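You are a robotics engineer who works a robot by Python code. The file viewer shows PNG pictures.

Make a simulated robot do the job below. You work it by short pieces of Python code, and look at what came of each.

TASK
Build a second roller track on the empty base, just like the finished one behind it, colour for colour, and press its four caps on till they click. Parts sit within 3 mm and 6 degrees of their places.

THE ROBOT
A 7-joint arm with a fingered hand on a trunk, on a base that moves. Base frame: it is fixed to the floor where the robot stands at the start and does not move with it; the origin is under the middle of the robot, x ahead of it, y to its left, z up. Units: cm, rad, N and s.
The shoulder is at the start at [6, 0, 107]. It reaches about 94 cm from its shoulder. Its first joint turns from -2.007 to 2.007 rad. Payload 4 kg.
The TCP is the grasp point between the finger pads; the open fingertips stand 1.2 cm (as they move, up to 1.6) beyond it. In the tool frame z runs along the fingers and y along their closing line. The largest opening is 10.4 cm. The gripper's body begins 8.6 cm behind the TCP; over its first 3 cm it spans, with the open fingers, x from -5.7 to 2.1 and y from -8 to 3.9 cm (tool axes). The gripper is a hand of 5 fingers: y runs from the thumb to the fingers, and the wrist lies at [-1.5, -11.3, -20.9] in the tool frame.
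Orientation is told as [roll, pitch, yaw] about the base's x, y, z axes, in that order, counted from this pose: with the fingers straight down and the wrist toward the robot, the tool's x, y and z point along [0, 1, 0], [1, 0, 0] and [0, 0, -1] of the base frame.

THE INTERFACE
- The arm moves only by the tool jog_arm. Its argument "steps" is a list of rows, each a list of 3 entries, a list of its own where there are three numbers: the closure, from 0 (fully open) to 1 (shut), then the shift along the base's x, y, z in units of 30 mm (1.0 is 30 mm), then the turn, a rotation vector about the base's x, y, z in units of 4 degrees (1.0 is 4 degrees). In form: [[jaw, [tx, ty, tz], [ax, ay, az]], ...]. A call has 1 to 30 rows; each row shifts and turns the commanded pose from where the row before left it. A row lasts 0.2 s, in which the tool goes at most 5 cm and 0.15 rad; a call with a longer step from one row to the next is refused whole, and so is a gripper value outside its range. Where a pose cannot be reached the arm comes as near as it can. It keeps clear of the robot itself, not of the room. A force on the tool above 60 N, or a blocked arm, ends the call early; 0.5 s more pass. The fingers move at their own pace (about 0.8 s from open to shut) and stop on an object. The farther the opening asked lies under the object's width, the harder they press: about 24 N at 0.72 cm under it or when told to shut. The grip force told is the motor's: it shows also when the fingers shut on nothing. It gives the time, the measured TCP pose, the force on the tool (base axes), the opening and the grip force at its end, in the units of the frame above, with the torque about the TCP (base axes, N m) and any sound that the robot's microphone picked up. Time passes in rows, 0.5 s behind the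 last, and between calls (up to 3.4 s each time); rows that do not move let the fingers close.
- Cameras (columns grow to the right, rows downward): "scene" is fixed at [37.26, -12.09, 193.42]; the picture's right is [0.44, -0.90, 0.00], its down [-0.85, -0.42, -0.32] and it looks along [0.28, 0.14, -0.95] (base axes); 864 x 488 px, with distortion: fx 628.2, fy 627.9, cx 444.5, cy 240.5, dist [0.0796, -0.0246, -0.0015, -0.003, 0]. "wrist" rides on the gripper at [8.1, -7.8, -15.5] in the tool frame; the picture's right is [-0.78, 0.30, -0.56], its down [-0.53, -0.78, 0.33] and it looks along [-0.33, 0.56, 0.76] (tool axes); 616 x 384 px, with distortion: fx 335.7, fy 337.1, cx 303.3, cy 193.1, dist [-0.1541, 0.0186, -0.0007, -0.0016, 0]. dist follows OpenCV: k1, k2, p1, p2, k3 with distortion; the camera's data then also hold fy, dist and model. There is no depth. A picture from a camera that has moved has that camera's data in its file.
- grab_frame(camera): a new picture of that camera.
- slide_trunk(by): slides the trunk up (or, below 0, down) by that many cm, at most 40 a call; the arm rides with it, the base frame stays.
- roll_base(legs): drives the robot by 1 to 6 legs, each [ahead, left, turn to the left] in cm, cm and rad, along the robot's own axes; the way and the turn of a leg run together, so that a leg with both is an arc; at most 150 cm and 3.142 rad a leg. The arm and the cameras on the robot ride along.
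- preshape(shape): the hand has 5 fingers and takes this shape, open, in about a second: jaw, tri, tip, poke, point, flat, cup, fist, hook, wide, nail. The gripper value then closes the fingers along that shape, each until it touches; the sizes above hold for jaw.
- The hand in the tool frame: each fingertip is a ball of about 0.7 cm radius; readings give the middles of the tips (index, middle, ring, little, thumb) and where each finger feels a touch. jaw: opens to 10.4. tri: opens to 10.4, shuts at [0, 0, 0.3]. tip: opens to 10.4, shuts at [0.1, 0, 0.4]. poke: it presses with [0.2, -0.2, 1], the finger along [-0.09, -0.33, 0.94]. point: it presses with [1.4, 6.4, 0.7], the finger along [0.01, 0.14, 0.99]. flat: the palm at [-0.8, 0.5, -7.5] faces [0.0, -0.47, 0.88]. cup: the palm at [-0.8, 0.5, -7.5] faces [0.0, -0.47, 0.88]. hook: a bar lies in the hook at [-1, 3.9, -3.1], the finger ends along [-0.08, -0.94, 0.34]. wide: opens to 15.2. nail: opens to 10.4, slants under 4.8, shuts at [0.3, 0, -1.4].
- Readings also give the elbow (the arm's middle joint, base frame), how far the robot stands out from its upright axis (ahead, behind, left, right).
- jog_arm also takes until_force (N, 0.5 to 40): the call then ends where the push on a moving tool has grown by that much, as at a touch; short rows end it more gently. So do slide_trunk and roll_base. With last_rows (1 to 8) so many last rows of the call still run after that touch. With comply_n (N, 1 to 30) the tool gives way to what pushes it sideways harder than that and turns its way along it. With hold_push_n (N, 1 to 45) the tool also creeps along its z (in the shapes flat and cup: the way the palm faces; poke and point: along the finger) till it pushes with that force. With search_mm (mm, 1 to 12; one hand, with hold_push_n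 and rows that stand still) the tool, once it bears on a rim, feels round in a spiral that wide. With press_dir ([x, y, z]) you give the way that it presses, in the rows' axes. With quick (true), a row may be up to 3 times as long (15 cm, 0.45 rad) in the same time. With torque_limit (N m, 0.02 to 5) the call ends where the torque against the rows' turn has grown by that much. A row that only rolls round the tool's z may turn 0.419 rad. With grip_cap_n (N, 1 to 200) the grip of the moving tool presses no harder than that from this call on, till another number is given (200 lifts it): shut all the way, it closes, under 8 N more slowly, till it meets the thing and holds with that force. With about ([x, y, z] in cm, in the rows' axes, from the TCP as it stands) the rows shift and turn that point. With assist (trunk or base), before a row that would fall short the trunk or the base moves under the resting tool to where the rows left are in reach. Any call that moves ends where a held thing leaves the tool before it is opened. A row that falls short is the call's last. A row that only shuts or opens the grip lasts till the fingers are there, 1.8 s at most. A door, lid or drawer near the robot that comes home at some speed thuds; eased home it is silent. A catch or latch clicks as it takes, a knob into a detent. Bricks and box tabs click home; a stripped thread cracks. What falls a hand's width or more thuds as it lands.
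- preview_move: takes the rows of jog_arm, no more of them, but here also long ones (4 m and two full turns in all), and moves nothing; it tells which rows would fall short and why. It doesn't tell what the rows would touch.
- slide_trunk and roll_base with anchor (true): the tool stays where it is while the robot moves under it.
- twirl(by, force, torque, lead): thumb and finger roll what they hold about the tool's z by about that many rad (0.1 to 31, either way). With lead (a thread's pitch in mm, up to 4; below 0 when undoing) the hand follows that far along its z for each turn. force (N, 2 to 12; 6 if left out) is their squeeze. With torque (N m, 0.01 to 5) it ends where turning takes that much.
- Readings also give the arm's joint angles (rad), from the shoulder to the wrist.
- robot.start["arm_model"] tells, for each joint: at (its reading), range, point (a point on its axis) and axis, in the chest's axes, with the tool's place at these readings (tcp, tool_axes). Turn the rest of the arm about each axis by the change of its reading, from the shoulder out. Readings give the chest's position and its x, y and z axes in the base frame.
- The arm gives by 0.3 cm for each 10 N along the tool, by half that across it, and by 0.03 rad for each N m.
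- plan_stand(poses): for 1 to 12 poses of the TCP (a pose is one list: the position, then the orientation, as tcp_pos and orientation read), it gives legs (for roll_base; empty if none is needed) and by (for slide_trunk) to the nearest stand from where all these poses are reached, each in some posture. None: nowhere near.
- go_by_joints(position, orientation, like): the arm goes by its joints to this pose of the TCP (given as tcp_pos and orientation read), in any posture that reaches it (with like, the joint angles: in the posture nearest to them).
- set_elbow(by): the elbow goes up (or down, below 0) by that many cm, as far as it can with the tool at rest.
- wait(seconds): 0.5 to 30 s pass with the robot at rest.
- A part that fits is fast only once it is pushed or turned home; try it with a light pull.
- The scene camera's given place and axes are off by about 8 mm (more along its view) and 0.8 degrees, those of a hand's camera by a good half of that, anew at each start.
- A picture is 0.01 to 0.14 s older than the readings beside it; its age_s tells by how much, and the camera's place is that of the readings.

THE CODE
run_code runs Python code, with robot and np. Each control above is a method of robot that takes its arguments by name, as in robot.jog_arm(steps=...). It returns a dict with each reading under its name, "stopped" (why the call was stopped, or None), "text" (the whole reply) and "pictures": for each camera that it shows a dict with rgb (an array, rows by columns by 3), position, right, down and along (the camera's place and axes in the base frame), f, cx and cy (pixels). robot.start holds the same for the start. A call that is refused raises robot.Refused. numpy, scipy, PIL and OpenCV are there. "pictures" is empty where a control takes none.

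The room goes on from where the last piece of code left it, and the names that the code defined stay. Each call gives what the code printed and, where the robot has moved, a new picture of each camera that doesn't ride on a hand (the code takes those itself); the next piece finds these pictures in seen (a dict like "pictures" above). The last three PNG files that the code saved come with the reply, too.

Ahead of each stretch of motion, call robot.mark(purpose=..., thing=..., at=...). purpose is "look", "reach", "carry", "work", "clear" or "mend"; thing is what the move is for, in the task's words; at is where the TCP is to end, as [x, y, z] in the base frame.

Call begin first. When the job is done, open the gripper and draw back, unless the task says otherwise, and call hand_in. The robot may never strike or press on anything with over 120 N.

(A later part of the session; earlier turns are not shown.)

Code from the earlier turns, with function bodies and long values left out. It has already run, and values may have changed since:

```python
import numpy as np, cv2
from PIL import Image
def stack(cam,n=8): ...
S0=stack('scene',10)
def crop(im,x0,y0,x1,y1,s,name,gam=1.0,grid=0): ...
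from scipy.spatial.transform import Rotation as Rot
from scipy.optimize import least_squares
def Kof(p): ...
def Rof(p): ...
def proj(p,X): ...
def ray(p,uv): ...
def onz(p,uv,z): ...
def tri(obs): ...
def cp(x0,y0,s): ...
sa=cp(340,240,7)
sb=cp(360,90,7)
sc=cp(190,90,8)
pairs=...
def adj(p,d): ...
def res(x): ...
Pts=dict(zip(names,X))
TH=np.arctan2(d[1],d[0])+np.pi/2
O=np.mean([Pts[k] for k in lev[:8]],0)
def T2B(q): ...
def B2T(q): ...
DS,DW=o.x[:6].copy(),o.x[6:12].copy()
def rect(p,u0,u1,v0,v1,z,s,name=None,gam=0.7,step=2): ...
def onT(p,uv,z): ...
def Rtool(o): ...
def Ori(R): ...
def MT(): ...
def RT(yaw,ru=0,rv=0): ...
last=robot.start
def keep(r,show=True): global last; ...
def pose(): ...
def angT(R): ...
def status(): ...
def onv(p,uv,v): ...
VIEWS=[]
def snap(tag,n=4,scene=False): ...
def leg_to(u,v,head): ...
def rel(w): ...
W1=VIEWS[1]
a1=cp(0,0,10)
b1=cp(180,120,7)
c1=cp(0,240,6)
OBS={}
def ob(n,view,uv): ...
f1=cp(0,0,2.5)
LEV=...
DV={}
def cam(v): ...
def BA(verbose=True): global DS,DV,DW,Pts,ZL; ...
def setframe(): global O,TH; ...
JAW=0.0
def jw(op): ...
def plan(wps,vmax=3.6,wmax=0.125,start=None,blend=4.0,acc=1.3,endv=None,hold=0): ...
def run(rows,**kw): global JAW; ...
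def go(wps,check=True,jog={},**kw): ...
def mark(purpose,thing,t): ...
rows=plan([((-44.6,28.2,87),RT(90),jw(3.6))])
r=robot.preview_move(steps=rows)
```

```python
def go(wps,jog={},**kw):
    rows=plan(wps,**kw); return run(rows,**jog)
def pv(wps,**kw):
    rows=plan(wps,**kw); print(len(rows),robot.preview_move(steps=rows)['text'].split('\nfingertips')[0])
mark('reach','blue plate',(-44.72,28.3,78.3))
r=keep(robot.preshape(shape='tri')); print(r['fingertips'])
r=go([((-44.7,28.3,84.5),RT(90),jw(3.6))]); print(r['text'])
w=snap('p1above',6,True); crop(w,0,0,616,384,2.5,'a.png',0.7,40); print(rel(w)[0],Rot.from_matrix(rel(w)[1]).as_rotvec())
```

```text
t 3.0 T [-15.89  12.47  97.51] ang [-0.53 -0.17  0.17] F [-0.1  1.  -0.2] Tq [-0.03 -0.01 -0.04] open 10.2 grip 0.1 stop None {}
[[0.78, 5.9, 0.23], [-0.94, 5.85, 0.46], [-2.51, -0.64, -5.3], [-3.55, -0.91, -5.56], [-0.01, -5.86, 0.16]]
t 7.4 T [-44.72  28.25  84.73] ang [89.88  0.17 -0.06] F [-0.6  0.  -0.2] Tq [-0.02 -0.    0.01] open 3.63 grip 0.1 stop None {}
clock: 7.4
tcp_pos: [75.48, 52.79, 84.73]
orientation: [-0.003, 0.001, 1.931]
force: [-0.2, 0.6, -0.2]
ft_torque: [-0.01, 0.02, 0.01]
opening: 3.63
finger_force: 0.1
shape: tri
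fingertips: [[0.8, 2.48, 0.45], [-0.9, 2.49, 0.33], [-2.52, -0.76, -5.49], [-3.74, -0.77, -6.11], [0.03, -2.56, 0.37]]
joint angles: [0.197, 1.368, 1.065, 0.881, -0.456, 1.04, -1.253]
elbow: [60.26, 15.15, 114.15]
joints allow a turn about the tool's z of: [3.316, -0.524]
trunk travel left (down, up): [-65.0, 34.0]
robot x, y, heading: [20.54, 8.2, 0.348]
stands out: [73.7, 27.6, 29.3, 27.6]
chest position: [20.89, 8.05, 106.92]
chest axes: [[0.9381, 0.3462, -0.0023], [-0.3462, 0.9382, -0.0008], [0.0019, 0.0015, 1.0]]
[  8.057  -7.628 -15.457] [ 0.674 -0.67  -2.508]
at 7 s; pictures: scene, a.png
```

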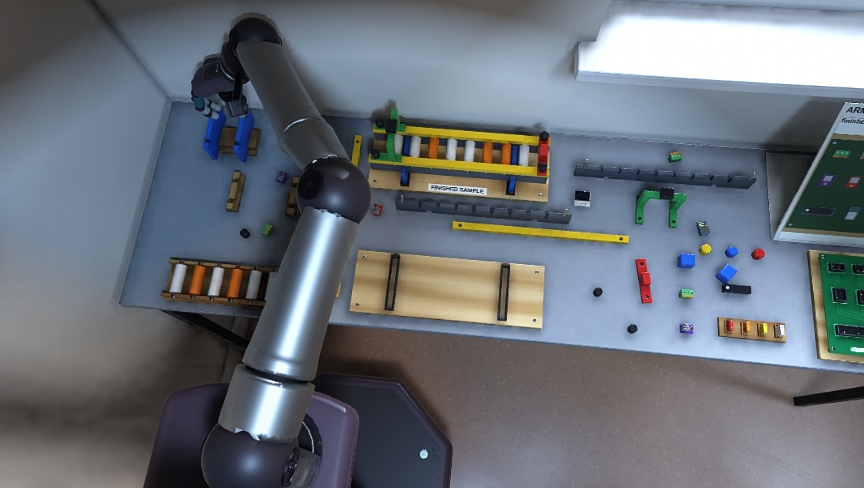

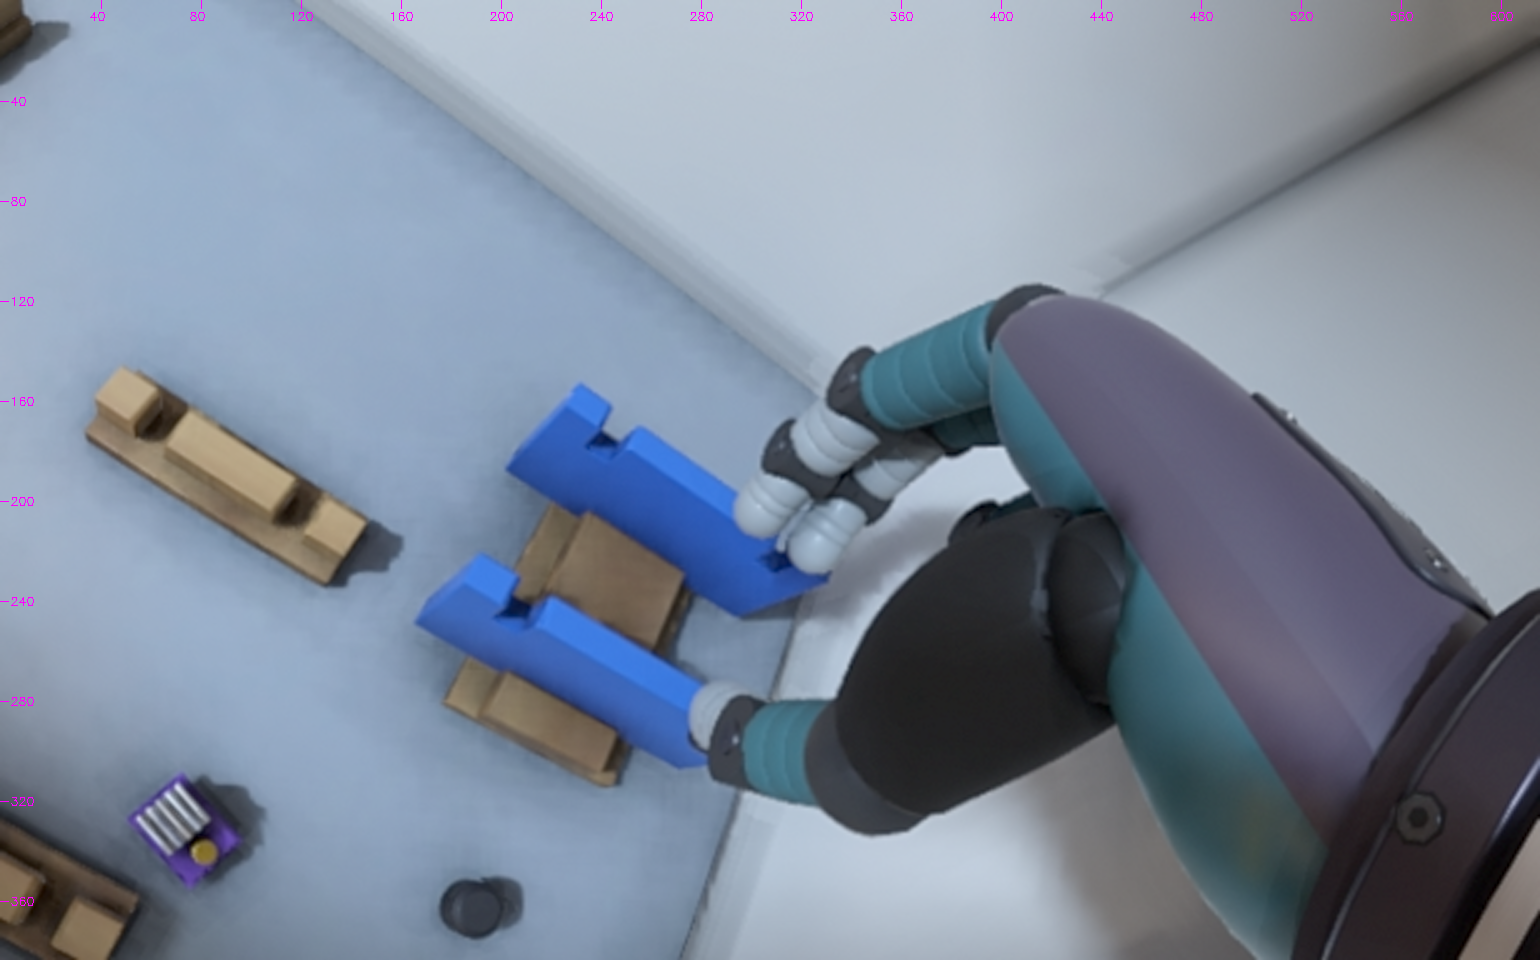

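```python
W2=VIEWS[2]
crop(W2,155,145,340,325,8,'a.png',0.8,10); crop(W2,20,135,230,384,5,'b.png',0.8,20); crop(W1,20,115,120,230,10,'c.png',0.7,10)
```

```text
at 7 s; pictures: a.png, b.png, c.png
```

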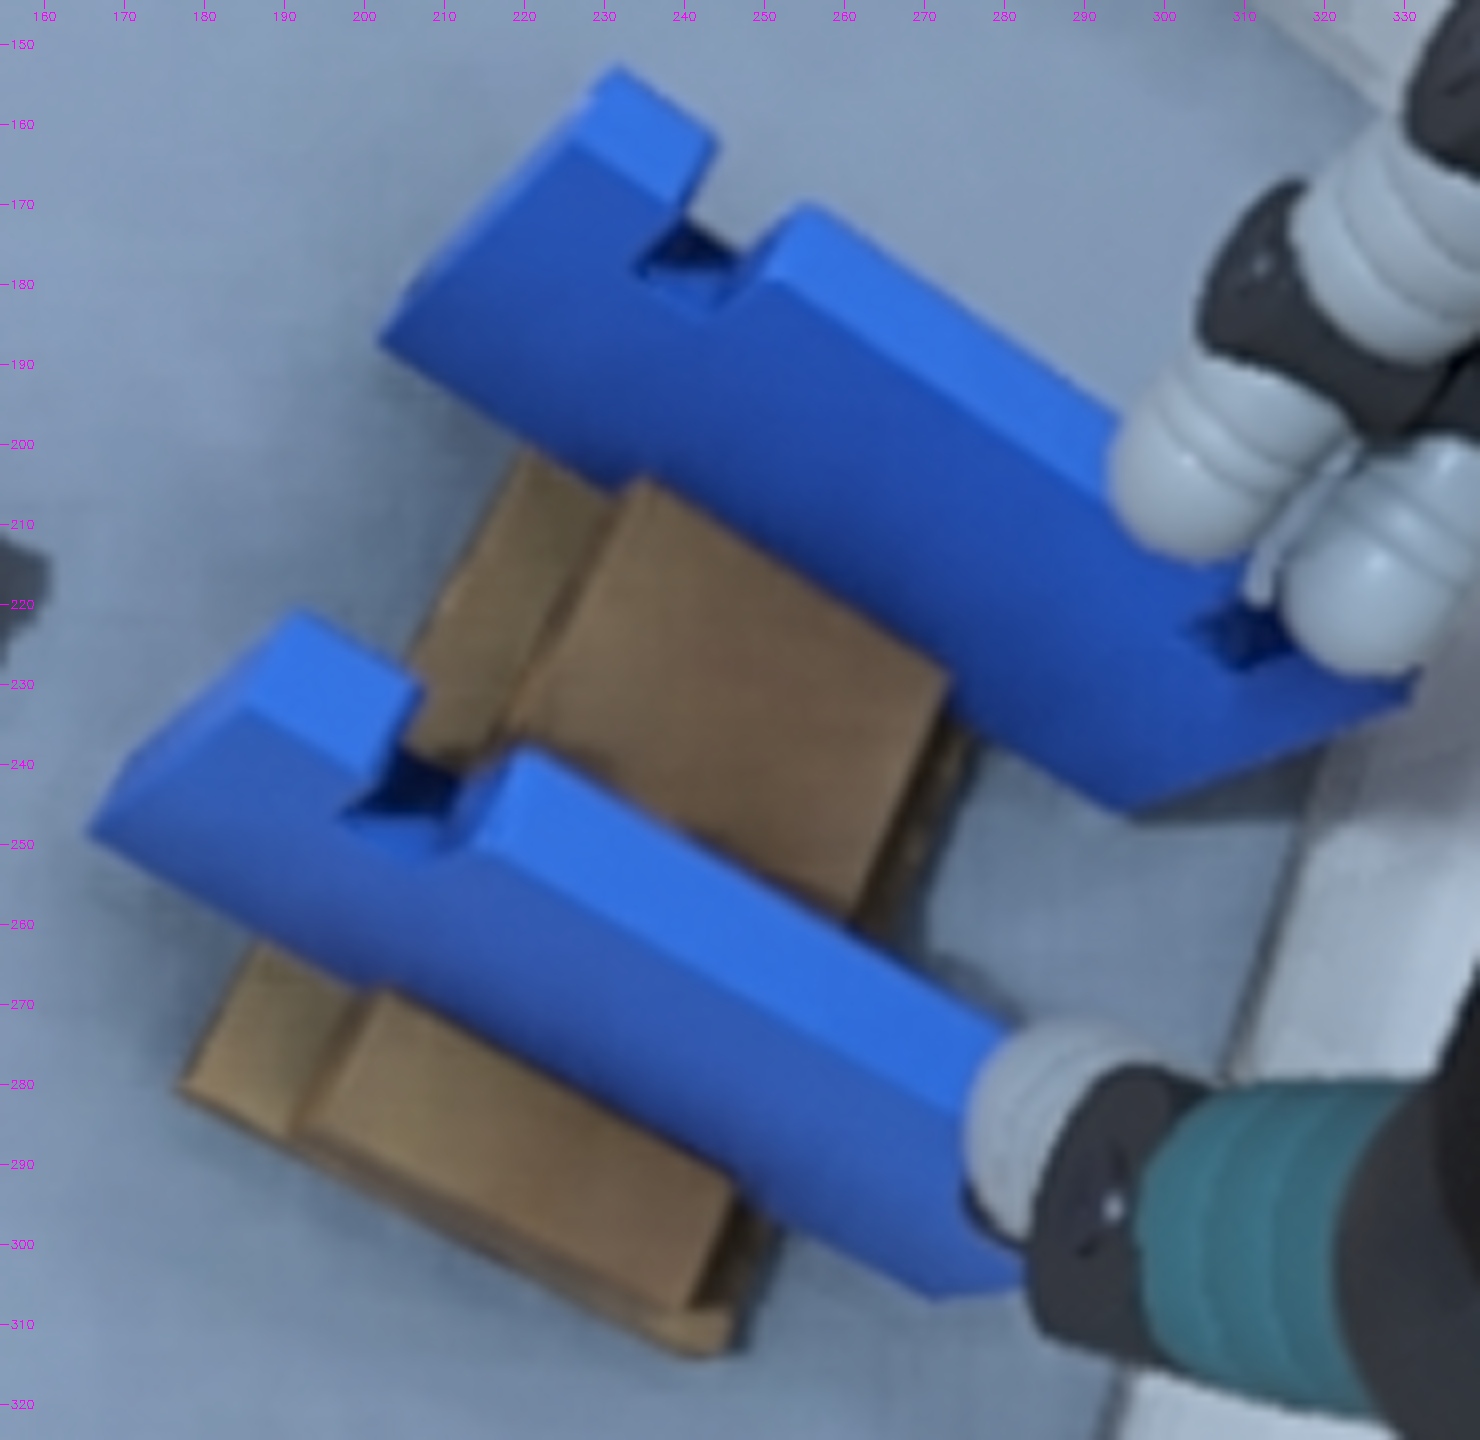

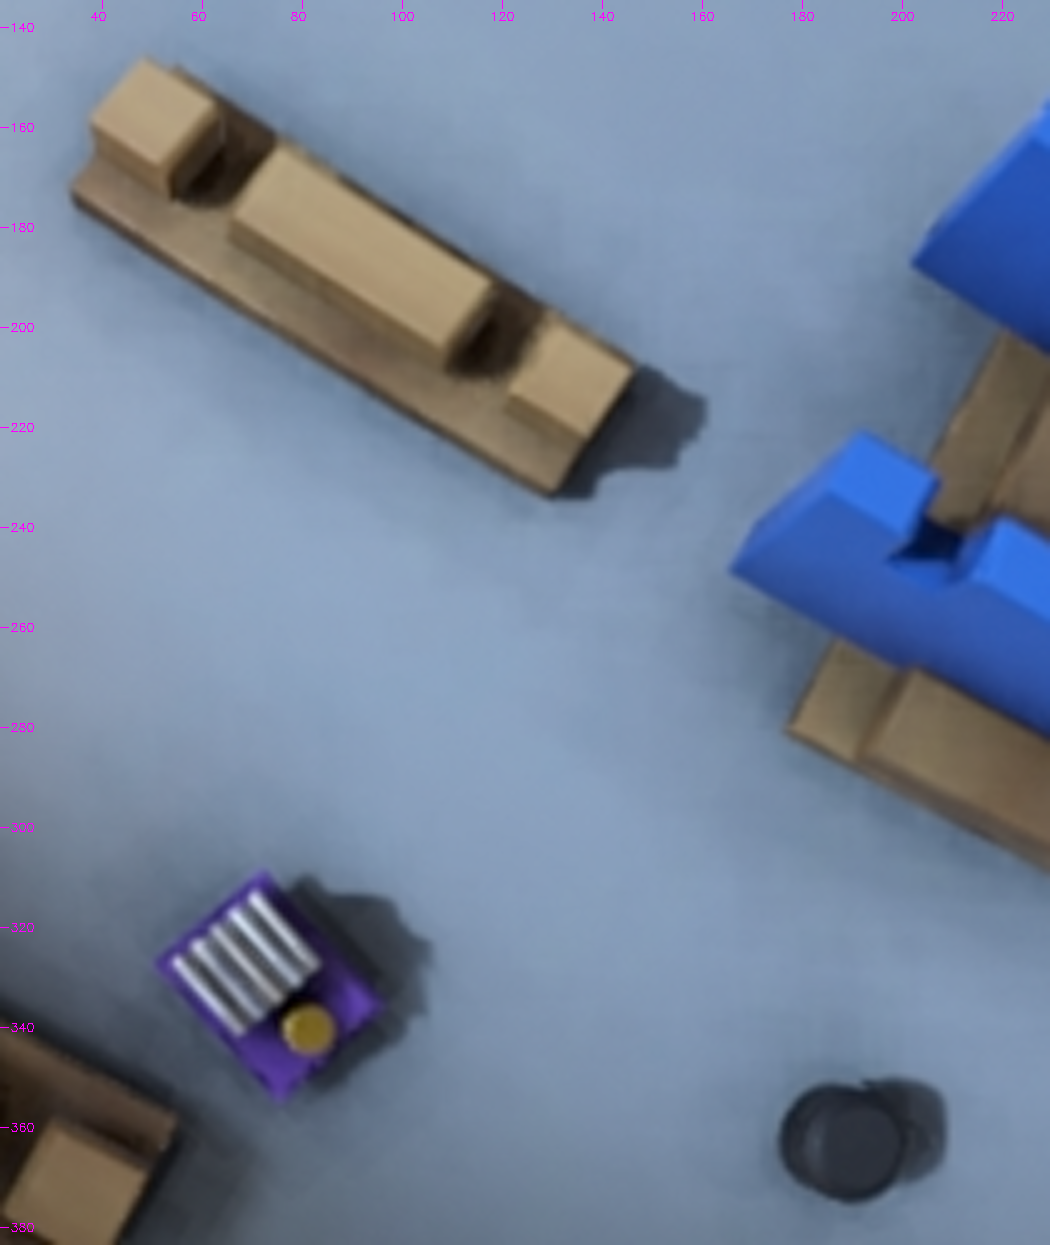

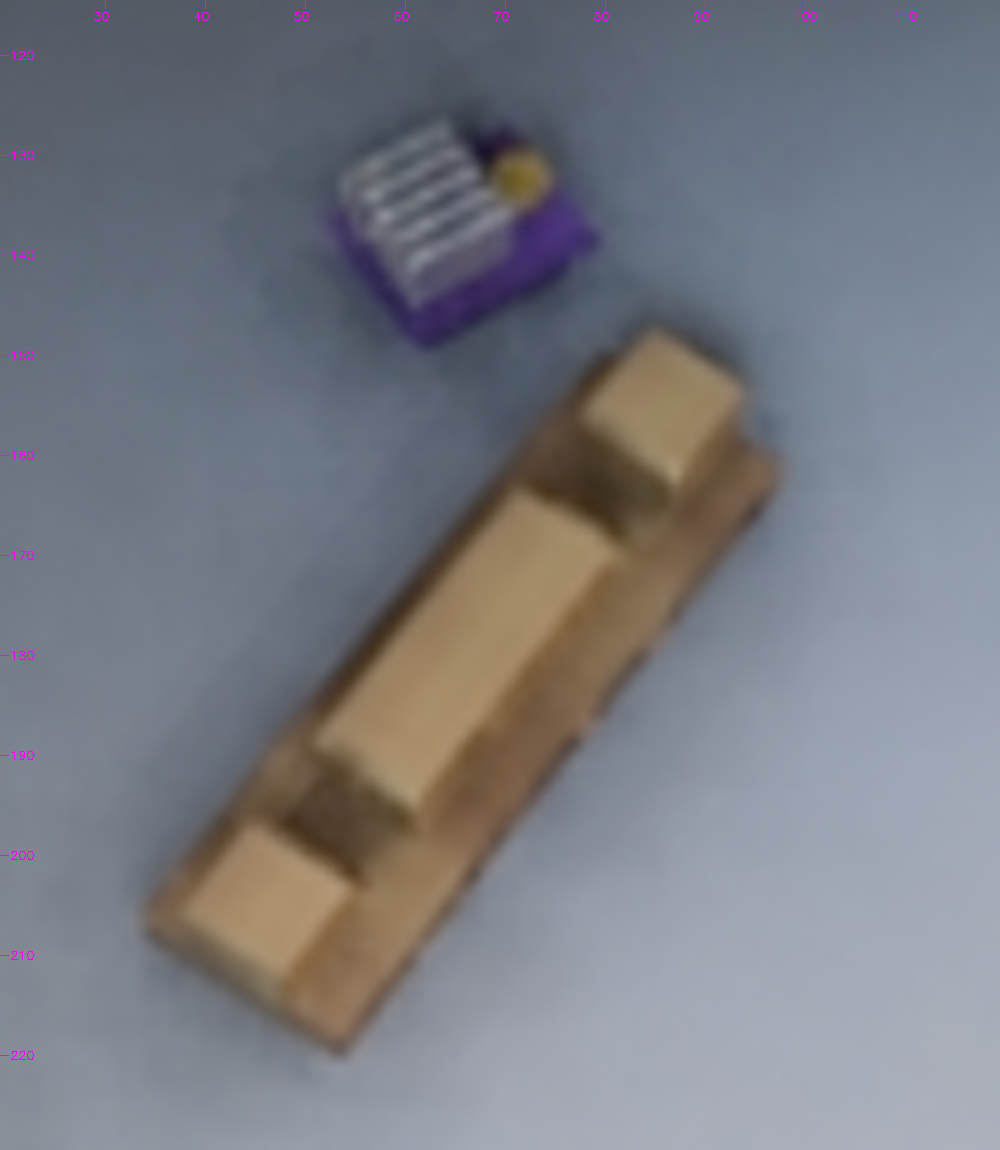

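```python
a2=cp(155,145,8); b2=cp(20,135,5); d1=cp(20,115,10)
for n,uv in {'p1BNR':a2(85,832),'p1BFR':a2(935,1303),'p1TNR':a2(247,706),'p1TNL':a2(301,603),'p2BNR':a2(377,343),'p2BFR':a2(1133,822),'p2TNL':a2(618,61),'p2TNR':a2(571,143),
 'n1aL':a2(426,684),'n1bL':a2(524,741),'n1bR':a2(478,843),'n1botR':a2(422,866),'cap1':b2(860,1143),'gold':b2(309,1029),'blkFL':a2(951,678),'blkRNR':a2(311,1128),'combFL':b2(62,1127),'combFR2':b2(152,1170)}.items(): ob(n,2,uv)
for n,uv in {'n1aL':a1(228,421),'n1bL':a1(293,371),'n1bR':a1(355,421),'gold':d1(520,177),'blkFL':a1(287,175),'blkRNR':a1(525,712),'combFL':d1(582,408),'combFR2':d1(657,324)}.items(): ob(n,1,uv)
LEV['zp']=(['p1TNR','p1TNL','p1TFR','p1TFL','p2TNL','p2TNR','n1aL','n1bL','n1bR'],0)
del OBS['n1botR']; del OBS['p1TNL']['S']
Pts['p2TNL']=T2B([-51.2,23.2,79.4]); Pts['p2TNR']=T2B([-50.2,23.2,79.4])
BA(False); setframe()
for n in OBS:
    if n[:2] in('p1','p2','n1','ca'): print(n,B2T(Pts[n]))
def onu(p,uv,u):
    d=MT()@ray(p,uv)[0]; c=B2T(p['position']); return c+d*(u-c[0])/d[0]
print(onu(cam(2),a2(422,866),B2T(Pts['p1TNR'])[0]),onu(cam(2),a2(338,820),B2T(Pts['p1TNR'])[0]))
# fingertip check: where the reported tips project
p,R=pose(); tips=p+np.array(last['fingertips'])@R.T
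print(proj(cam(2),tips)[[0,1,4]], a2(1200,470),a2(1375,590), a2(1075,1125))
```

```text
cost 34.00487555258866 n 90
DS [ 0.125  0.065  0.103 -5.115  3.084 -5.393] [0.357 0.387 0.416 3.098 2.74  3.009]
DW [ 0.015  0.34  -0.27  -2.486 -3.71   7.034] [0.203 0.154 0.271 2.423 2.281 2.527]
{'zb': np.float64(74.96), 'zs': np.float64(75.03), 'zt': np.float64(73.87), 'zy': np.float64(75.02), 'zcap': np.float64(85.15), 'zpin': np.float64(80.27), 'zp': np.float64(80.11), 'zpb': np.float64(74.82), 'zr': np.float64(78.27)} 0.38040927373358147
0 [-0.004 -0.001 -0.     0.296 -0.112 -0.248]
1 [ 0.004  0.002 -0.005  0.039 -0.389 -0.14 ]
2 [-0.001  0.002  0.003 -0.408  0.402  0.578]
big 0 rail2BL [0.007 1.282]
big 1 p2BFR [ 0.705 -1.894]
big 2 p2BFR [-1.17  -0.487]
TH 20.597588125198598 [64.623  0.977  0.   ]
capNR [15.913 22.577 85.152]
capFR [15.968 29.393 85.156]
capNL [-16.109  22.67   85.154]
capFL [-16.072  29.178  85.155]
p1BNR [-43.861  22.906  74.819]
p1BFR [-43.828  32.781  74.819]
p1TNR [-43.831  22.945  80.112]
p1TNL [-44.765  22.938  80.116]
p1TFR [-43.917  32.865  80.113]
p1TFL [-44.77   32.849  80.115]
cap1 [-37.432  28.317  75.11 ]
p2BFR [-49.799  32.895  74.814]
p2BNR [-49.802  22.931  74.817]
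p2TNL [-50.755  22.936  80.115]
p2TNR [-49.746  22.947  80.115]
n1aL [-44.754  24.104  80.117]
n1bL [-44.761  25.028  80.117]
n1bR [-43.837  25.043  80.114]
[-43.831  24.99   78.942] [-43.831  24.208  78.886]
[[298.131 209.645]
 [320.403 223.27 ]
 [281.195 291.867]] [304.5  203.25] [326.375 218.25 ] [288.875 285.125]
at 7 s; pictures: none, as the robot has not moved
```

```python
TC=np.array([8.1,-7.8,-15.5]); QC=Rot.from_matrix([rel(w)[1] for w in VIEWS]).mean().as_matrix()
def toolof(w):
    R=Rof(w).T@QC; return w['position']-R@TC,R
def toolcam(w,dw):
    q=dict(w); q['position']=TC.copy(); q['right'],q['down'],q['along']=QC; return adj(q,dw)
def ballring(c,X,r,n=60):
    d=X-c['position']; L=np.linalg.norm(d); d/=L; a=np.cross(d,[0.3,0.5,0.8]); a/=np.linalg.norm(a); b=np.cross(d,a)
    t=np.linspace(0,2*np.pi,n,endpoint=False)[:,None]; rr=r*np.sqrt(1-(r/L)**2)
    return proj(c,X-d*r*r/L+rr*(np.cos(t)*a+np.sin(t)*b))
def overlay(w,box,s,curves,name,gam=0.7,grid=10,rad=1):
    x0,y0,x1,y1=box; c=crop(w,x0,y0,x1,y1,s,None,gam,grid)
    for uv,col in curves:
        for u,v in uv:
            if np.isfinite(u) and abs(u)<5000 and abs(v)<5000: cv2.circle(c,(int(round((u-x0+0.5)*s*4-2)),int(round((v-y0+0.5)*s*4-2))),rad*4,col,-1,cv2.LINE_AA,2)
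    if name: Image.fromarray(c).save(name)
    return c
def tipcur(w,dw,col): return [(ballring(toolcam(w,dw),np.array(t),0.7),col) for t in w['read']['fingertips']]
overlay(W1,(295,140,420,225),11,tipcur(W1,np.zeros(6),(255,0,0))+tipcur(W1,DW,(0,255,0)),'a.png',0.6)
overlay(W1,(235,305,320,384),11,tipcur(W1,np.zeros(6),(255,0,0))+tipcur(W1,DW,(0,255,0)),'b.png',0.8)
overlay(W2,(260,175,350,320),9,tipcur(W2,np.zeros(6),(255,0,0))+tipcur(W2,DW,(0,255,0)),'c.png',0.8)
```

```text
at 7 s; pictures: a.png, b.png, c.png
```

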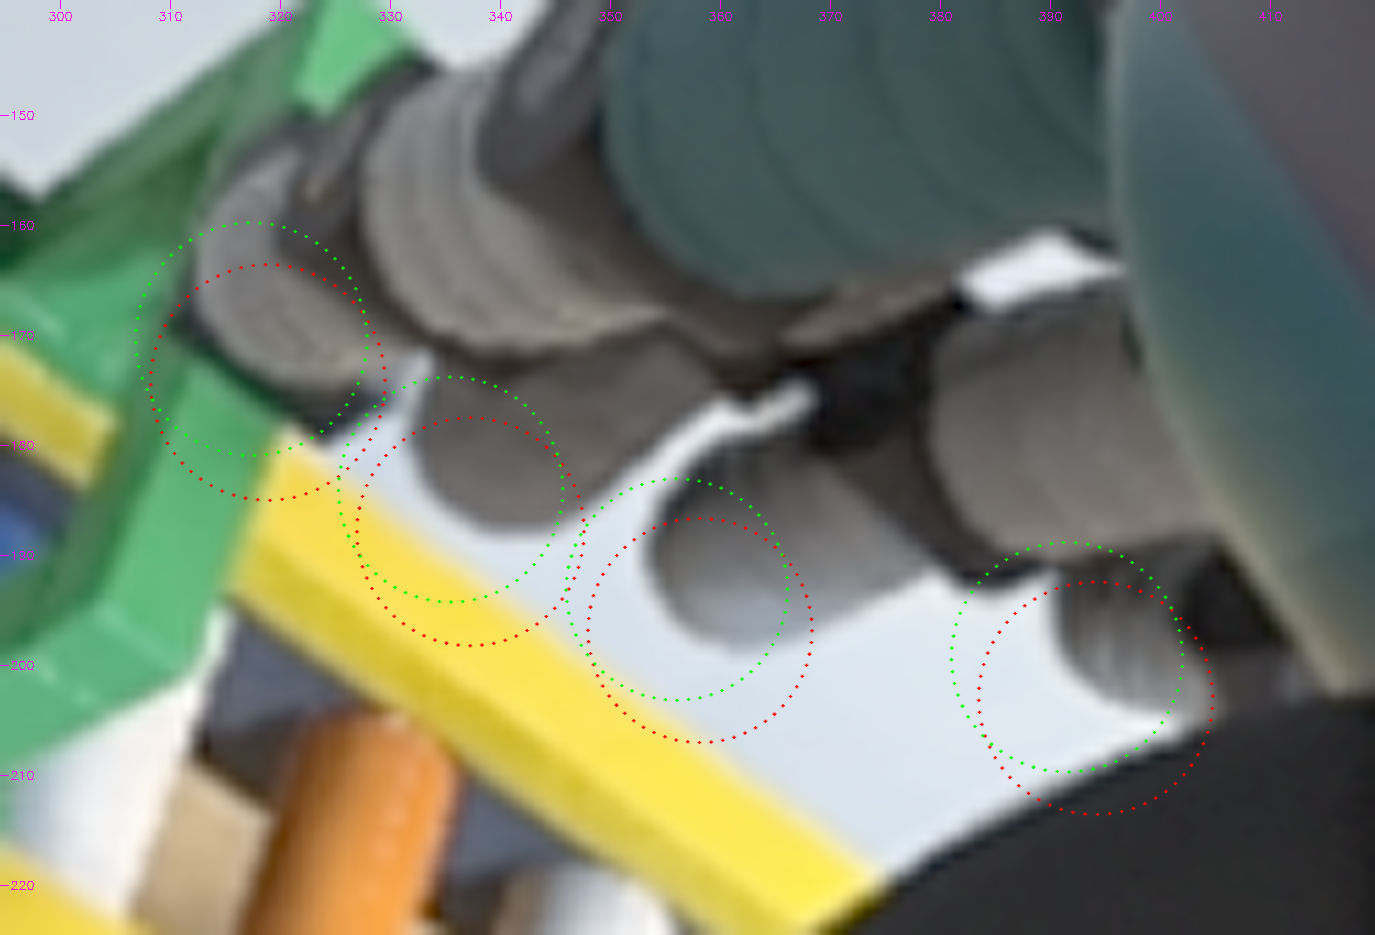

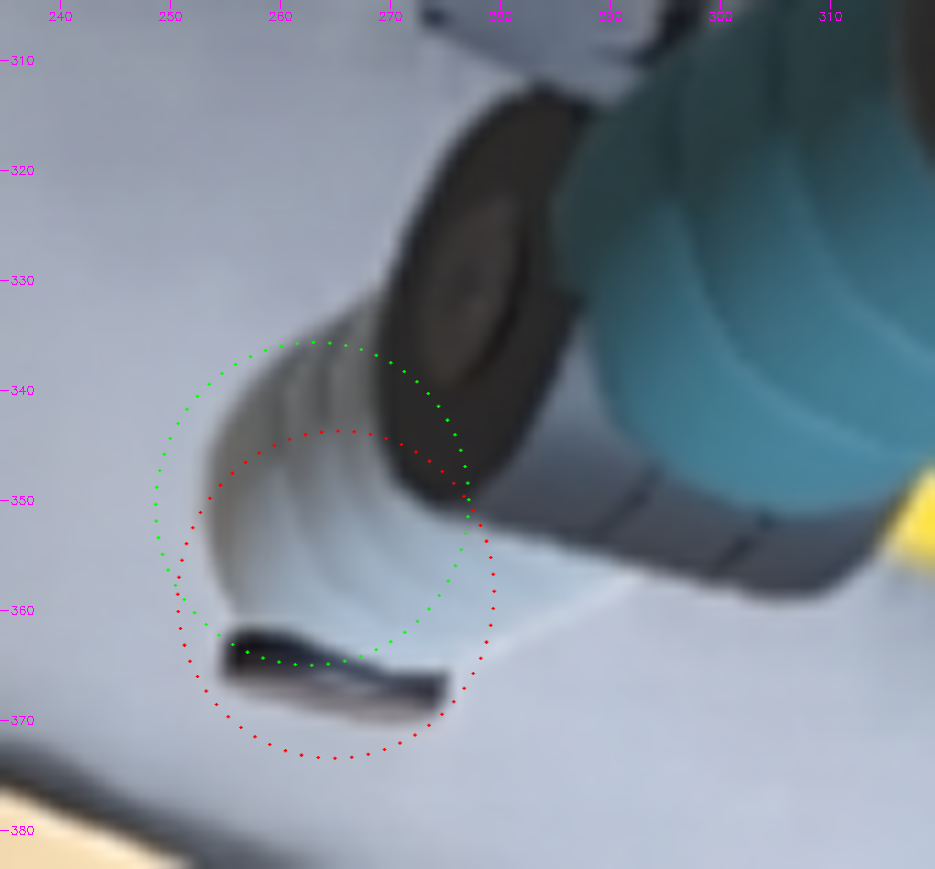

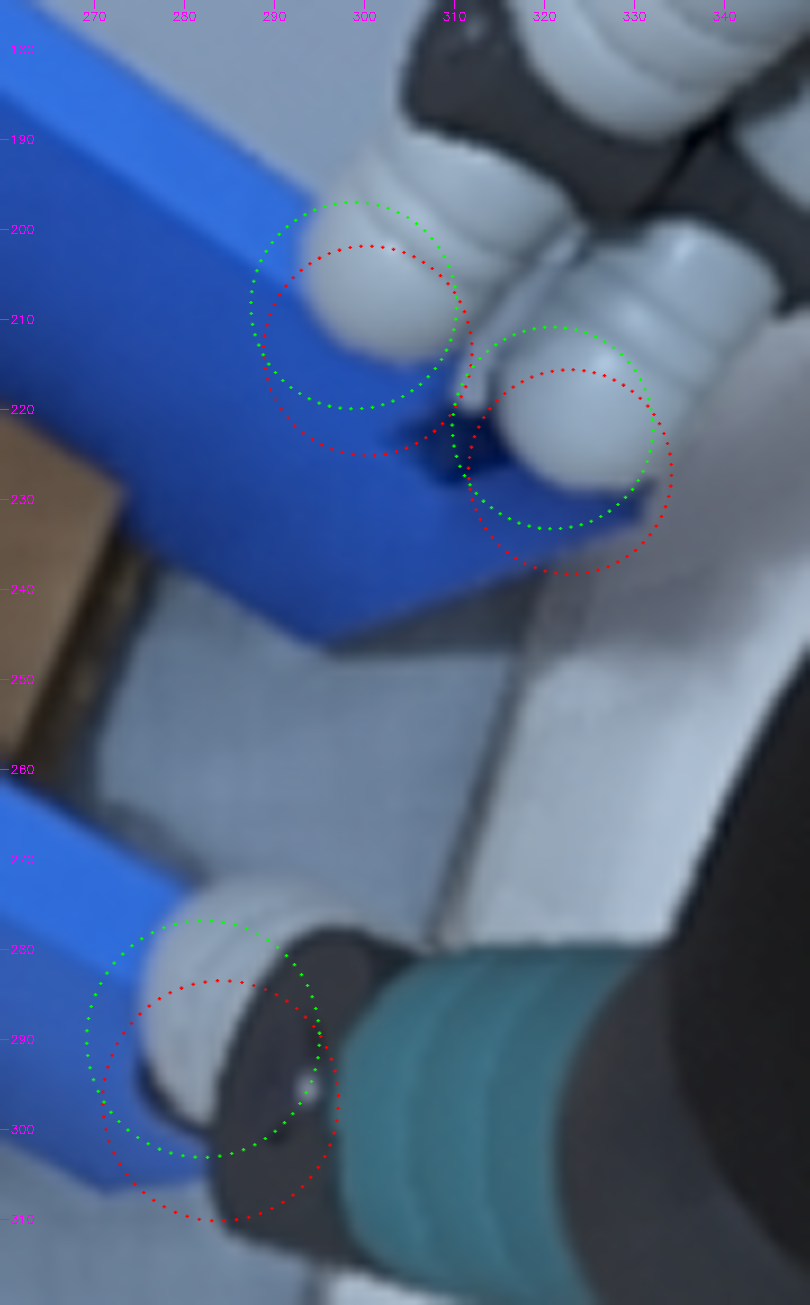

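```python
ta=cp(295,140,11); tb=cp(235,305,11); tc=cp(260,175,9)
TIPS=[(1,0,ta(307,281)),(1,1,ta(521,427)),(1,2,ta(752,547)),(1,3,ta(1160,607)),(1,4,tb(363,505)),(2,0,tc(403,259)),(2,1,tc(597,392)),(2,4,tc(260,995))]
for w,s in zip(VIEWS,[0,1,1]): w['stand']=s
STAND=1; DB={}
def shift(q,db,w):
    # planar shift of the whole robot about its own axis
    c=np.r_[w['read']['robot x, y, heading'][:2],0]; Rz=Rot.from_euler('z',db[2]).as_matrix(); q=dict(q)
    q['position']=c+Rz@(q['position']-c)+np.r_[db[:2],0]
    for k in ('right','down','along'): q[k]=Rz@q[k]
    return q
def cam(v):
    if isinstance(v,str): return adj(S0,DS)
    w=VIEWS[v]; return shift(adj(adj(w,DW),DV.get(v,np.zeros(6))),DB.get(w['stand'],np.zeros(3)),w)
EXTRA=[]
def BA(verbose=True,sb=(1e-3,1e-3,1e-5),sv=(.03,.001),stip=1.0):
    global DS,DW,DV,Pts,ZL,DB
    names=list(OBS); vs=sorted({v for o in OBS.values() for v in o if v!='S'}); lv=list(LEV); st=sorted({VIEWS[v]['stand'] for v in vs})
    X0=np.array([Pts[n] if n in Pts else (tri([(cam(v),uv) for v,uv in OBS[n].items()])[0] if len(OBS[n])>1 else onz(cam(list(OBS[n])[0]),list(OBS[n].values())[0],75)) for n in names])
    idx={v:[i for i,n in enumerate(names) if v in OBS[n]] for v in vs+['S']}
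    uvs={v:np.array([OBS[names[i]][v] for i in idx[v]]) for v in idx}
    nb=12+6*len(vs); n0=nb+3*len(st); n1=n0+len(lv)
    tX=np.array([VIEWS[v]['read']['fingertips'][i] for v,i,_ in TIPS]); tU=np.array([t[2] for t in TIPS])
    def res(x,parts=False):
        ds,dw=x[:6],x[6:12]; X=x[n1:].reshape(-1,3); db={s:x[nb+3*j:nb+3*j+3] for j,s in enumerate(st)}
        r=[ds/np.array([.5,.5,.8,.009,.009,.009]),dw/np.array([.35,.35,.5,.007,.007,.007])]; P={}
        for s in st: r.append(db[s]/(np.array(sb) if s!=1 else np.array([1e-3,1e-3,1e-5])))
        P['S']=proj(adj(S0,ds),X[idx['S']])-uvs['S']; r.append(P['S'].ravel()/0.35)
        for j,v in enumerate(vs):
            dv=x[12+6*j:18+6*j]; r.append(dv/np.repeat(sv,3))
            P[v]=proj(shift(adj(adj(VIEWS[v],dw),dv),db[VIEWS[v]['stand']],VIEWS[v]),X[idx[v]])-uvs[v]; r.append(P[v].ravel()/0.45)
        for j,l in enumerate(lv): r.append([(X[names.index(k),2]-x[n0+j])/0.02 for k in LEV[l][0] if k in names])
        r.append([(x[n0+lv.index('zs')]-x[n0+lv.index('zb')]-0.06)/0.04])
        for f in EXTRA: r.append(f(dict(zip(names,X)),dict(zip(lv,x[n0:n1]))))
        et=proj(toolcam(VIEWS[0],dw),tX)-tU; r.append(et.ravel()/stip)
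        return (P,et) if parts else np.concatenate(r)
    x0=np.r_[DS,DW,np.zeros(6*len(vs)+3*len(st)),[np.mean([X0[names.index(k),2] for k in LEV[l][0] if k in names]) for l in lv],X0.ravel()]
    o=least_squares(res,x0,loss='soft_l1',f_scale=2,x_scale='jac'); sd=np.sqrt(np.diag(np.linalg.pinv(o.jac.T@o.jac,rcond=1e-18)))
    DS,DW=o.x[:6],o.x[6:12]; DV={v:o.x[12+6*j:18+6*j] for j,v in enumerate(vs)}; ZL={k:float(z) for k,z in zip(lv,o.x[n0:n1].round(2))}; Pts=dict(zip(names,o.x[n1:].reshape(-1,3)))
    DB={s:o.x[nb+3*j:nb+3*j+3] for j,s in enumerate(st)}; m=np.array([1,1,1,1000,1000,1000])
    print('cost %.1f'%o.cost,'n',len(o.fun)-len(x0)); print('DS',DS*m); print('DW',DW*m,sd[6:12]*m); print(ZL,sd[n0].round(2)); print('DB',{s:DB[s]*[1,1,1000] for s in DB})
    if verbose:
        for v in vs: print(v,DV[v]*m)
    P,et=res(o.x,True); print('tips',et.round(1).tolist())
    for v in P:
        for i,e in zip(idx[v],P[v]):
            if np.hypot(*e)>1.1: print('big',v,names[i],e)
BA(); BA(sb=(.3,.3,.006))
print(B2T(Pts['p1TNR']),B2T(Pts['p1BFR']))
```

```text
cost 41.0 n 106
DS [ 0.332  0.272  0.58  -4.793  3.786 -5.861]
DW [-0.31   0.669  0.328 -3.15  -3.34   6.388] [0.048 0.056 0.08  2.319 1.951 1.491]
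{'zb': 74.15, 'zs': 74.21, 'zt': 73.06, 'zy': 74.21, 'zcap': 84.37, 'zpin': 79.47, 'zp': 79.23, 'zpb': 73.94, 'zr': 77.47} 0.16
DB {0: array([-0., -0., -0.]), 1: array([0., 0., 0.])}
0 [-0.     0.001  0.001  0.504 -0.331 -0.227]
1 [ 0.003 -0.01  -0.006 -0.341 -0.402 -0.316]
2 [-0.008  0.003  0.003 -0.358  0.617  0.523]
tips [[0.5, -0.2], [-0.5, 0.7], [-0.6, -0.8], [-1.1, -0.1], [1.0, -0.6], [0.1, 0.3], [1.1, -0.4], [-0.6, 2.2]]
big 0 rail2BL [0.009 1.318]
big 1 p2BFR [ 0.709 -1.798]
big 2 p2BFR [-1.255 -0.469]
cost 40.3 n 106
DS [ 0.318  0.27   0.334 -4.61   3.106 -5.673]
DW [-0.32   0.689  0.333 -4.001 -3.733  7.204] [0.049 0.067 0.082 2.84  1.98  2.148]
{'zb': 74.05, 'zs': 74.12, 'zt': 72.97, 'zy': 74.12, 'zcap': 84.31, 'zpin': 79.4, 'zp': 79.17, 'zpb': 73.88, 'zr': 77.4} 0.27
DB {0: array([-0.046,  0.081, -2.194]), 1: array([0., 0., 0.])}
0 [-0.002  0.     0.001  0.252 -0.232  0.155]
1 [ 0.004 -0.008 -0.007 -0.157 -0.472 -0.635]
2 [-0.008  0.004  0.003 -0.298  0.591  0.465]
tips [[0.5, -0.2], [-0.5, 0.8], [-0.5, -0.7], [-1.1, -0.1], [0.9, -0.7], [0.1, 0.3], [1.1, -0.4], [-0.6, 2.1]]
big 0 rail2BL [-0.033  1.292]
big 1 p2BFR [ 0.71  -1.875]
big 2 p2BFR [-1.256 -0.426]
[-43.881  23.077  79.163] [-43.87   32.967  73.883]
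at 7 s; pictures: none, as the robot has not moved
```

```python
BA(False); setframe()
pc=(Pts['p1TNR']+Pts['p1TNL']+Pts['p1TFR']+Pts['p1TFL'])/4; pc=B2T(pc); print(pc, B2T(Pts['p1BNR']),B2T(Pts['p1BFR']))
def pose():
    w=robot.grab_frame(camera='wrist')['pictures']['wrist']; return toolof(w)
def status():
    p,R=pose(); r=last
    print('t',r.get('clock'),'T',B2T(p).round(2),'ang',angT(R).round(2),'F',(MT()@np.array(r['force'])).round(1),'Tq',(MT()@np.array(r['ft_torque'])).round(2),'open',r['opening'],'grip',r['finger_force'],'stop',r['stopped'],{k:v for k,v in r.items() if any(s in k for s in('sound','touch','mean','heard','micro'))})
status()
def still(j,n=1): return [[float(j),[0,0,0],[0,0,0]]]*n
tgt=(pc[0],pc[1],78.2)
mark('reach','blue plate',tgt)
rows=plan([(tgt,RT(90),jw(3.0))],vmax=2.2,acc=0.9)
r=run(rows,until_force=8)
w=snap('p1pre',4); crop(w,150,120,400,384,4,'a.png',0.8,20)
```

```text
cost 41.0 n 106
DS [ 0.332  0.272  0.58  -4.793  3.786 -5.861]
DW [-0.31   0.669  0.328 -3.15  -3.34   6.388] [0.048 0.056 0.08  2.319 1.951 1.491]
{'zb': 74.15, 'zs': 74.21, 'zt': 73.06, 'zy': 74.21, 'zcap': 84.37, 'zpin': 79.47, 'zp': 79.23, 'zpb': 73.94, 'zr': 77.47} 0.16
DB {0: array([-0., -0., -0.]), 1: array([0., 0., 0.])}
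tips [[0.5, -0.2], [-0.5, 0.7], [-0.6, -0.8], [-1.1, -0.1], [1.0, -0.6], [0.1, 0.3], [1.1, -0.4], [-0.6, 2.2]]
big 0 rail2BL [0.009 1.318]
big 1 p2BFR [ 0.709 -1.798]
big 2 p2BFR [-1.255 -0.469]
TH 20.576700074454656 [64.667  0.867  0.   ]
[-44.486  28.026  79.225] [-44.009  22.994  73.938] [-43.978  32.913  73.939]
t 7.4 T [-44.95  28.42  84.67] ang [89.96  0.14 -0.13] F [-0.6  0.  -0.2] Tq [-0.02 -0.    0.01] open 3.63 grip 0.1 stop None {}
t 10.8 T [-44.39  28.09  78.2 ] ang [90.1   0.1   0.27] F [ 0.1  0.1 -0.1] Tq [ 0.03 -0.   -0.04] open 3.1 grip 0.0 stop None {}
at 11 s; pictures: scene, a.png
```

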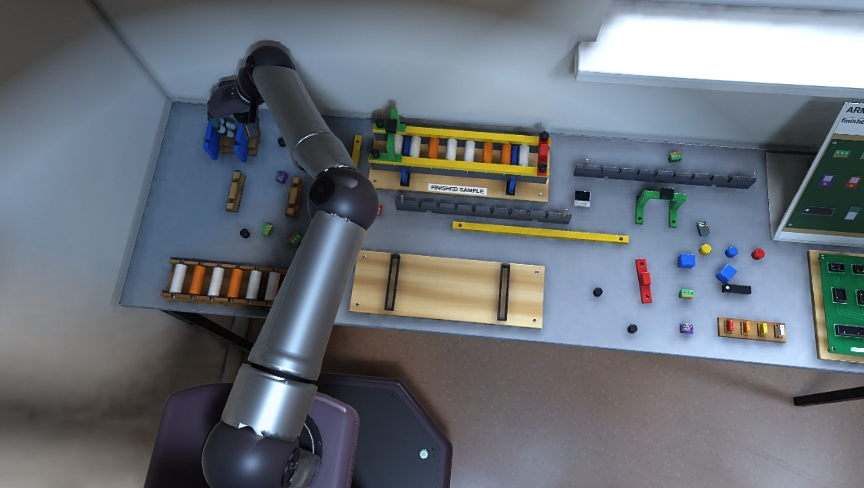

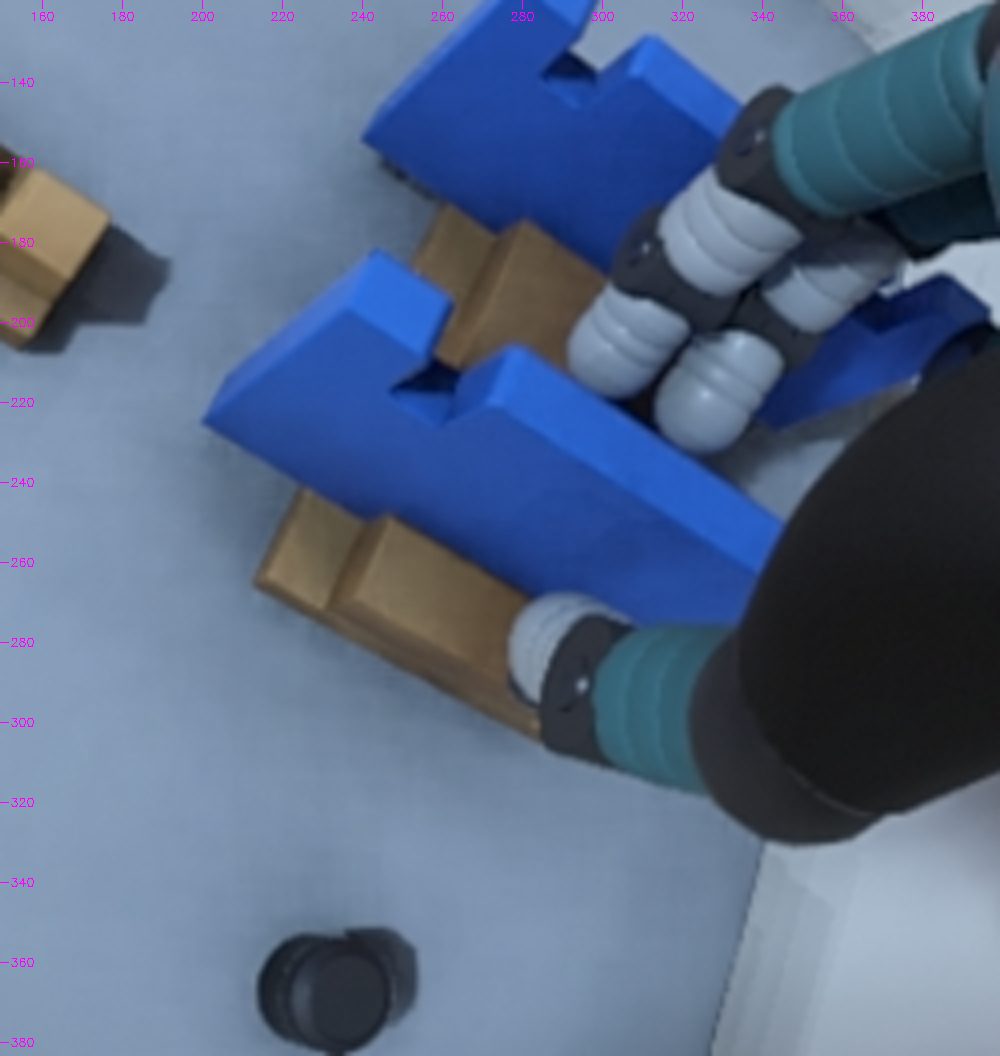

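```python
r=run(still(1.0,1),grip_cap_n=16); print(r['text'])
w=snap('p1grip',4); crop(w,150,120,400,384,4,'a.png',0.8,20)
```

```text
t 12.4 T [-44.43  28.09  78.21] ang [90.09  0.09  0.31] F [-1.9  0.3  0.4] Tq [ 0.01  0.05 -0.08] open 0.32 grip 15.7 stop None {'mean force': [-0.05, -0.03, 0.12], 'touch': [[0.91, 0.06, 0.49], [-0.92, 0.13, 0.33], None, None, [0.08, -0.73, 0.2]]}
clock: 12.4
tcp_pos: [75.31, 52.13, 78.23]
orientation: [-0.002, -0.005, 1.931]
force: [-0.4, 1.9, 0.4]
mean force: [-0.05, -0.03, 0.12]
ft_torque: [0.05, 0.01, -0.08]
opening: 0.32
finger_force: 15.7
shape: tri
fingertips: [[1.02, 0.53, 0.56], [-0.82, 0.56, 0.28], [-2.58, -0.74, -5.83], [-3.55, -0.77, -6.48], [0.08, -1.32, 0.3]]
touch: [[0.91, 0.06, 0.49], [-0.92, 0.13, 0.33], -, -, [0.08, -0.73, 0.2]]
joint angles: [0.209, 1.477, 1.065, 0.881, -0.496, 0.97, -1.304]
elbow: [60.69, 15.08, 110.33]
joints allow a turn about the tool's z of: [3.316, -0.524]
trunk travel left (down, up): [-65.0, 34.0]
robot x, y, heading: [20.54, 8.2, 0.348]
stands out: [73.3, 27.6, 27.6, 27.6]
chest position: [20.89, 8.1, 106.77]
chest axes: [[0.9381, 0.3463, -0.0023], [-0.3463, 0.9381, -0.0009], [0.0019, 0.0016, 1.0]]
at 12 s; pictures: scene, a.png
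```

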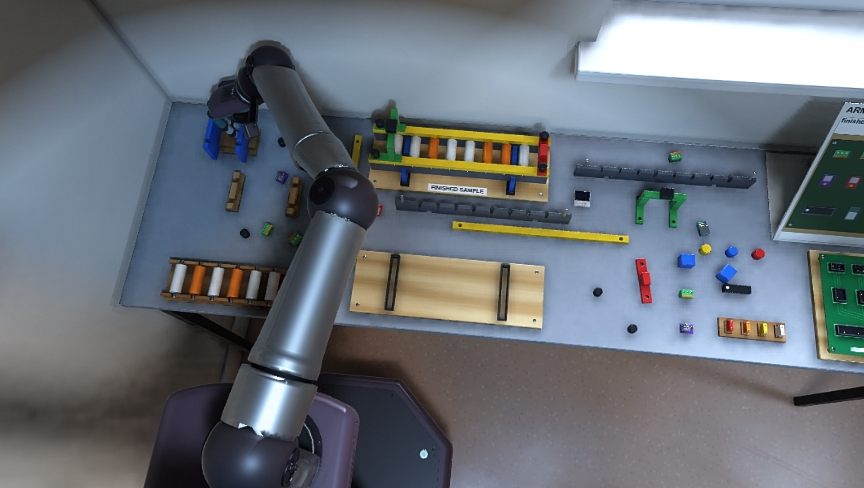

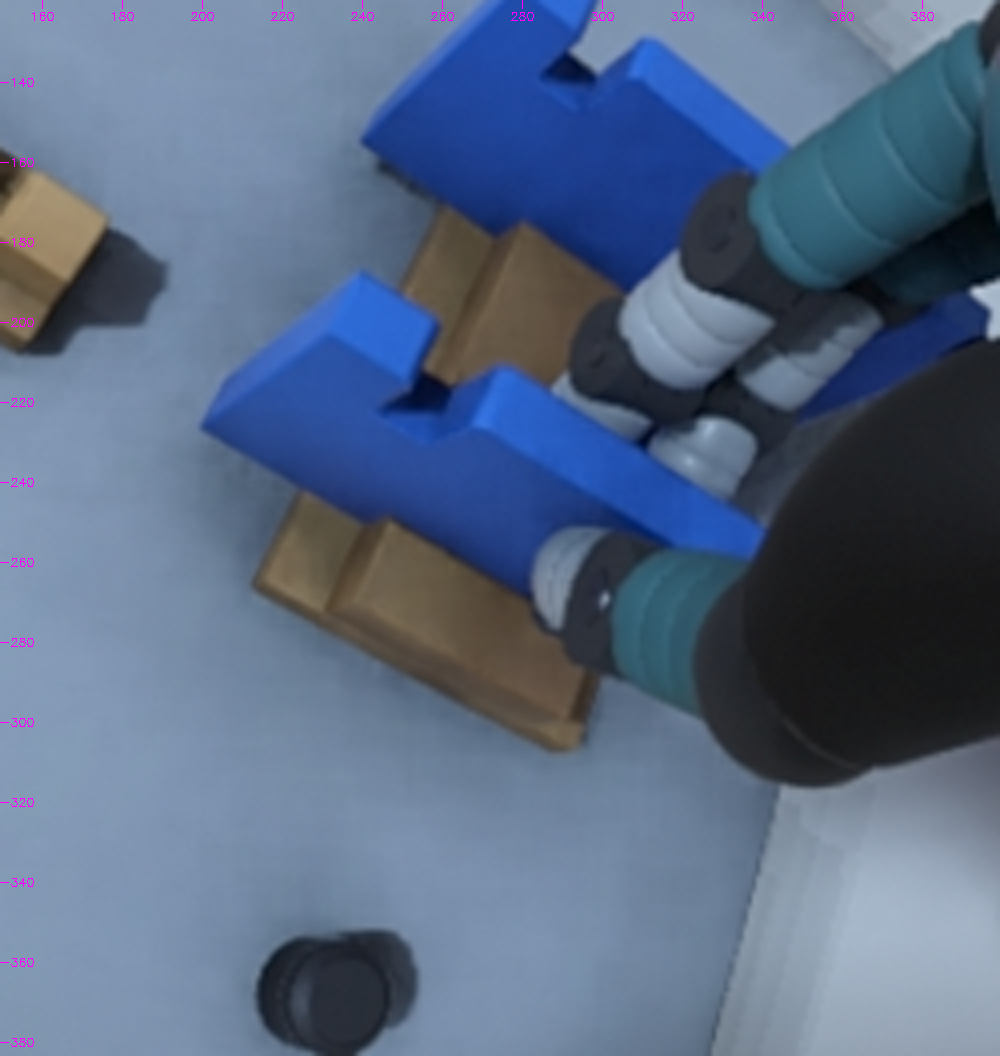

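```python
print(onT(cam('S'),sa(1146,365),75.1),onT(cam('S'),sa(366,297),75.1))
mark('carry','blue plate',(11,0,78.4))
wps=[((-44.5,28.05,85.5),RT(90),None,3.5),((-25,10,87),RT(90),None,12),((10.7,0,85),RT(90),None,4),((10.7,0,81.8),RT(90),None)]
pv(wps)
r=go(wps)
print(r['fingertips'],r['joint angles'])
w=snap('p1over',6,True); crop(w,0,0,616,384,2.5,'a.png',0.8,40)
```

```text
[10.732 -0.052 75.1  ] [-10.837  -0.078  75.1  ]
23 every row is in reach
t 18.4 T [10.66 -0.15 81.79] ang [90.11  0.01 -0.23] F [-0.2  0.3 -0.8] Tq [ 0.02 -0.03 -0.01] open 0.21 grip 15.7 stop None {'touch': [[0.76, 0.13, 0.43], [-0.86, 0.12, 0.43], None, None, [0.0, -0.8, 0.26]]}
[[0.75, 0.6, 0.45], [-0.94, 0.61, 0.46], [-2.48, -0.36, -6.5], [-3.69, -0.63, -7.06], [0.04, -1.19, 0.21]] [1.471, 1.307, 1.07, 1.3, -0.545, 1.445, -2.059]
at 18 s; pictures: scene, a.png
```

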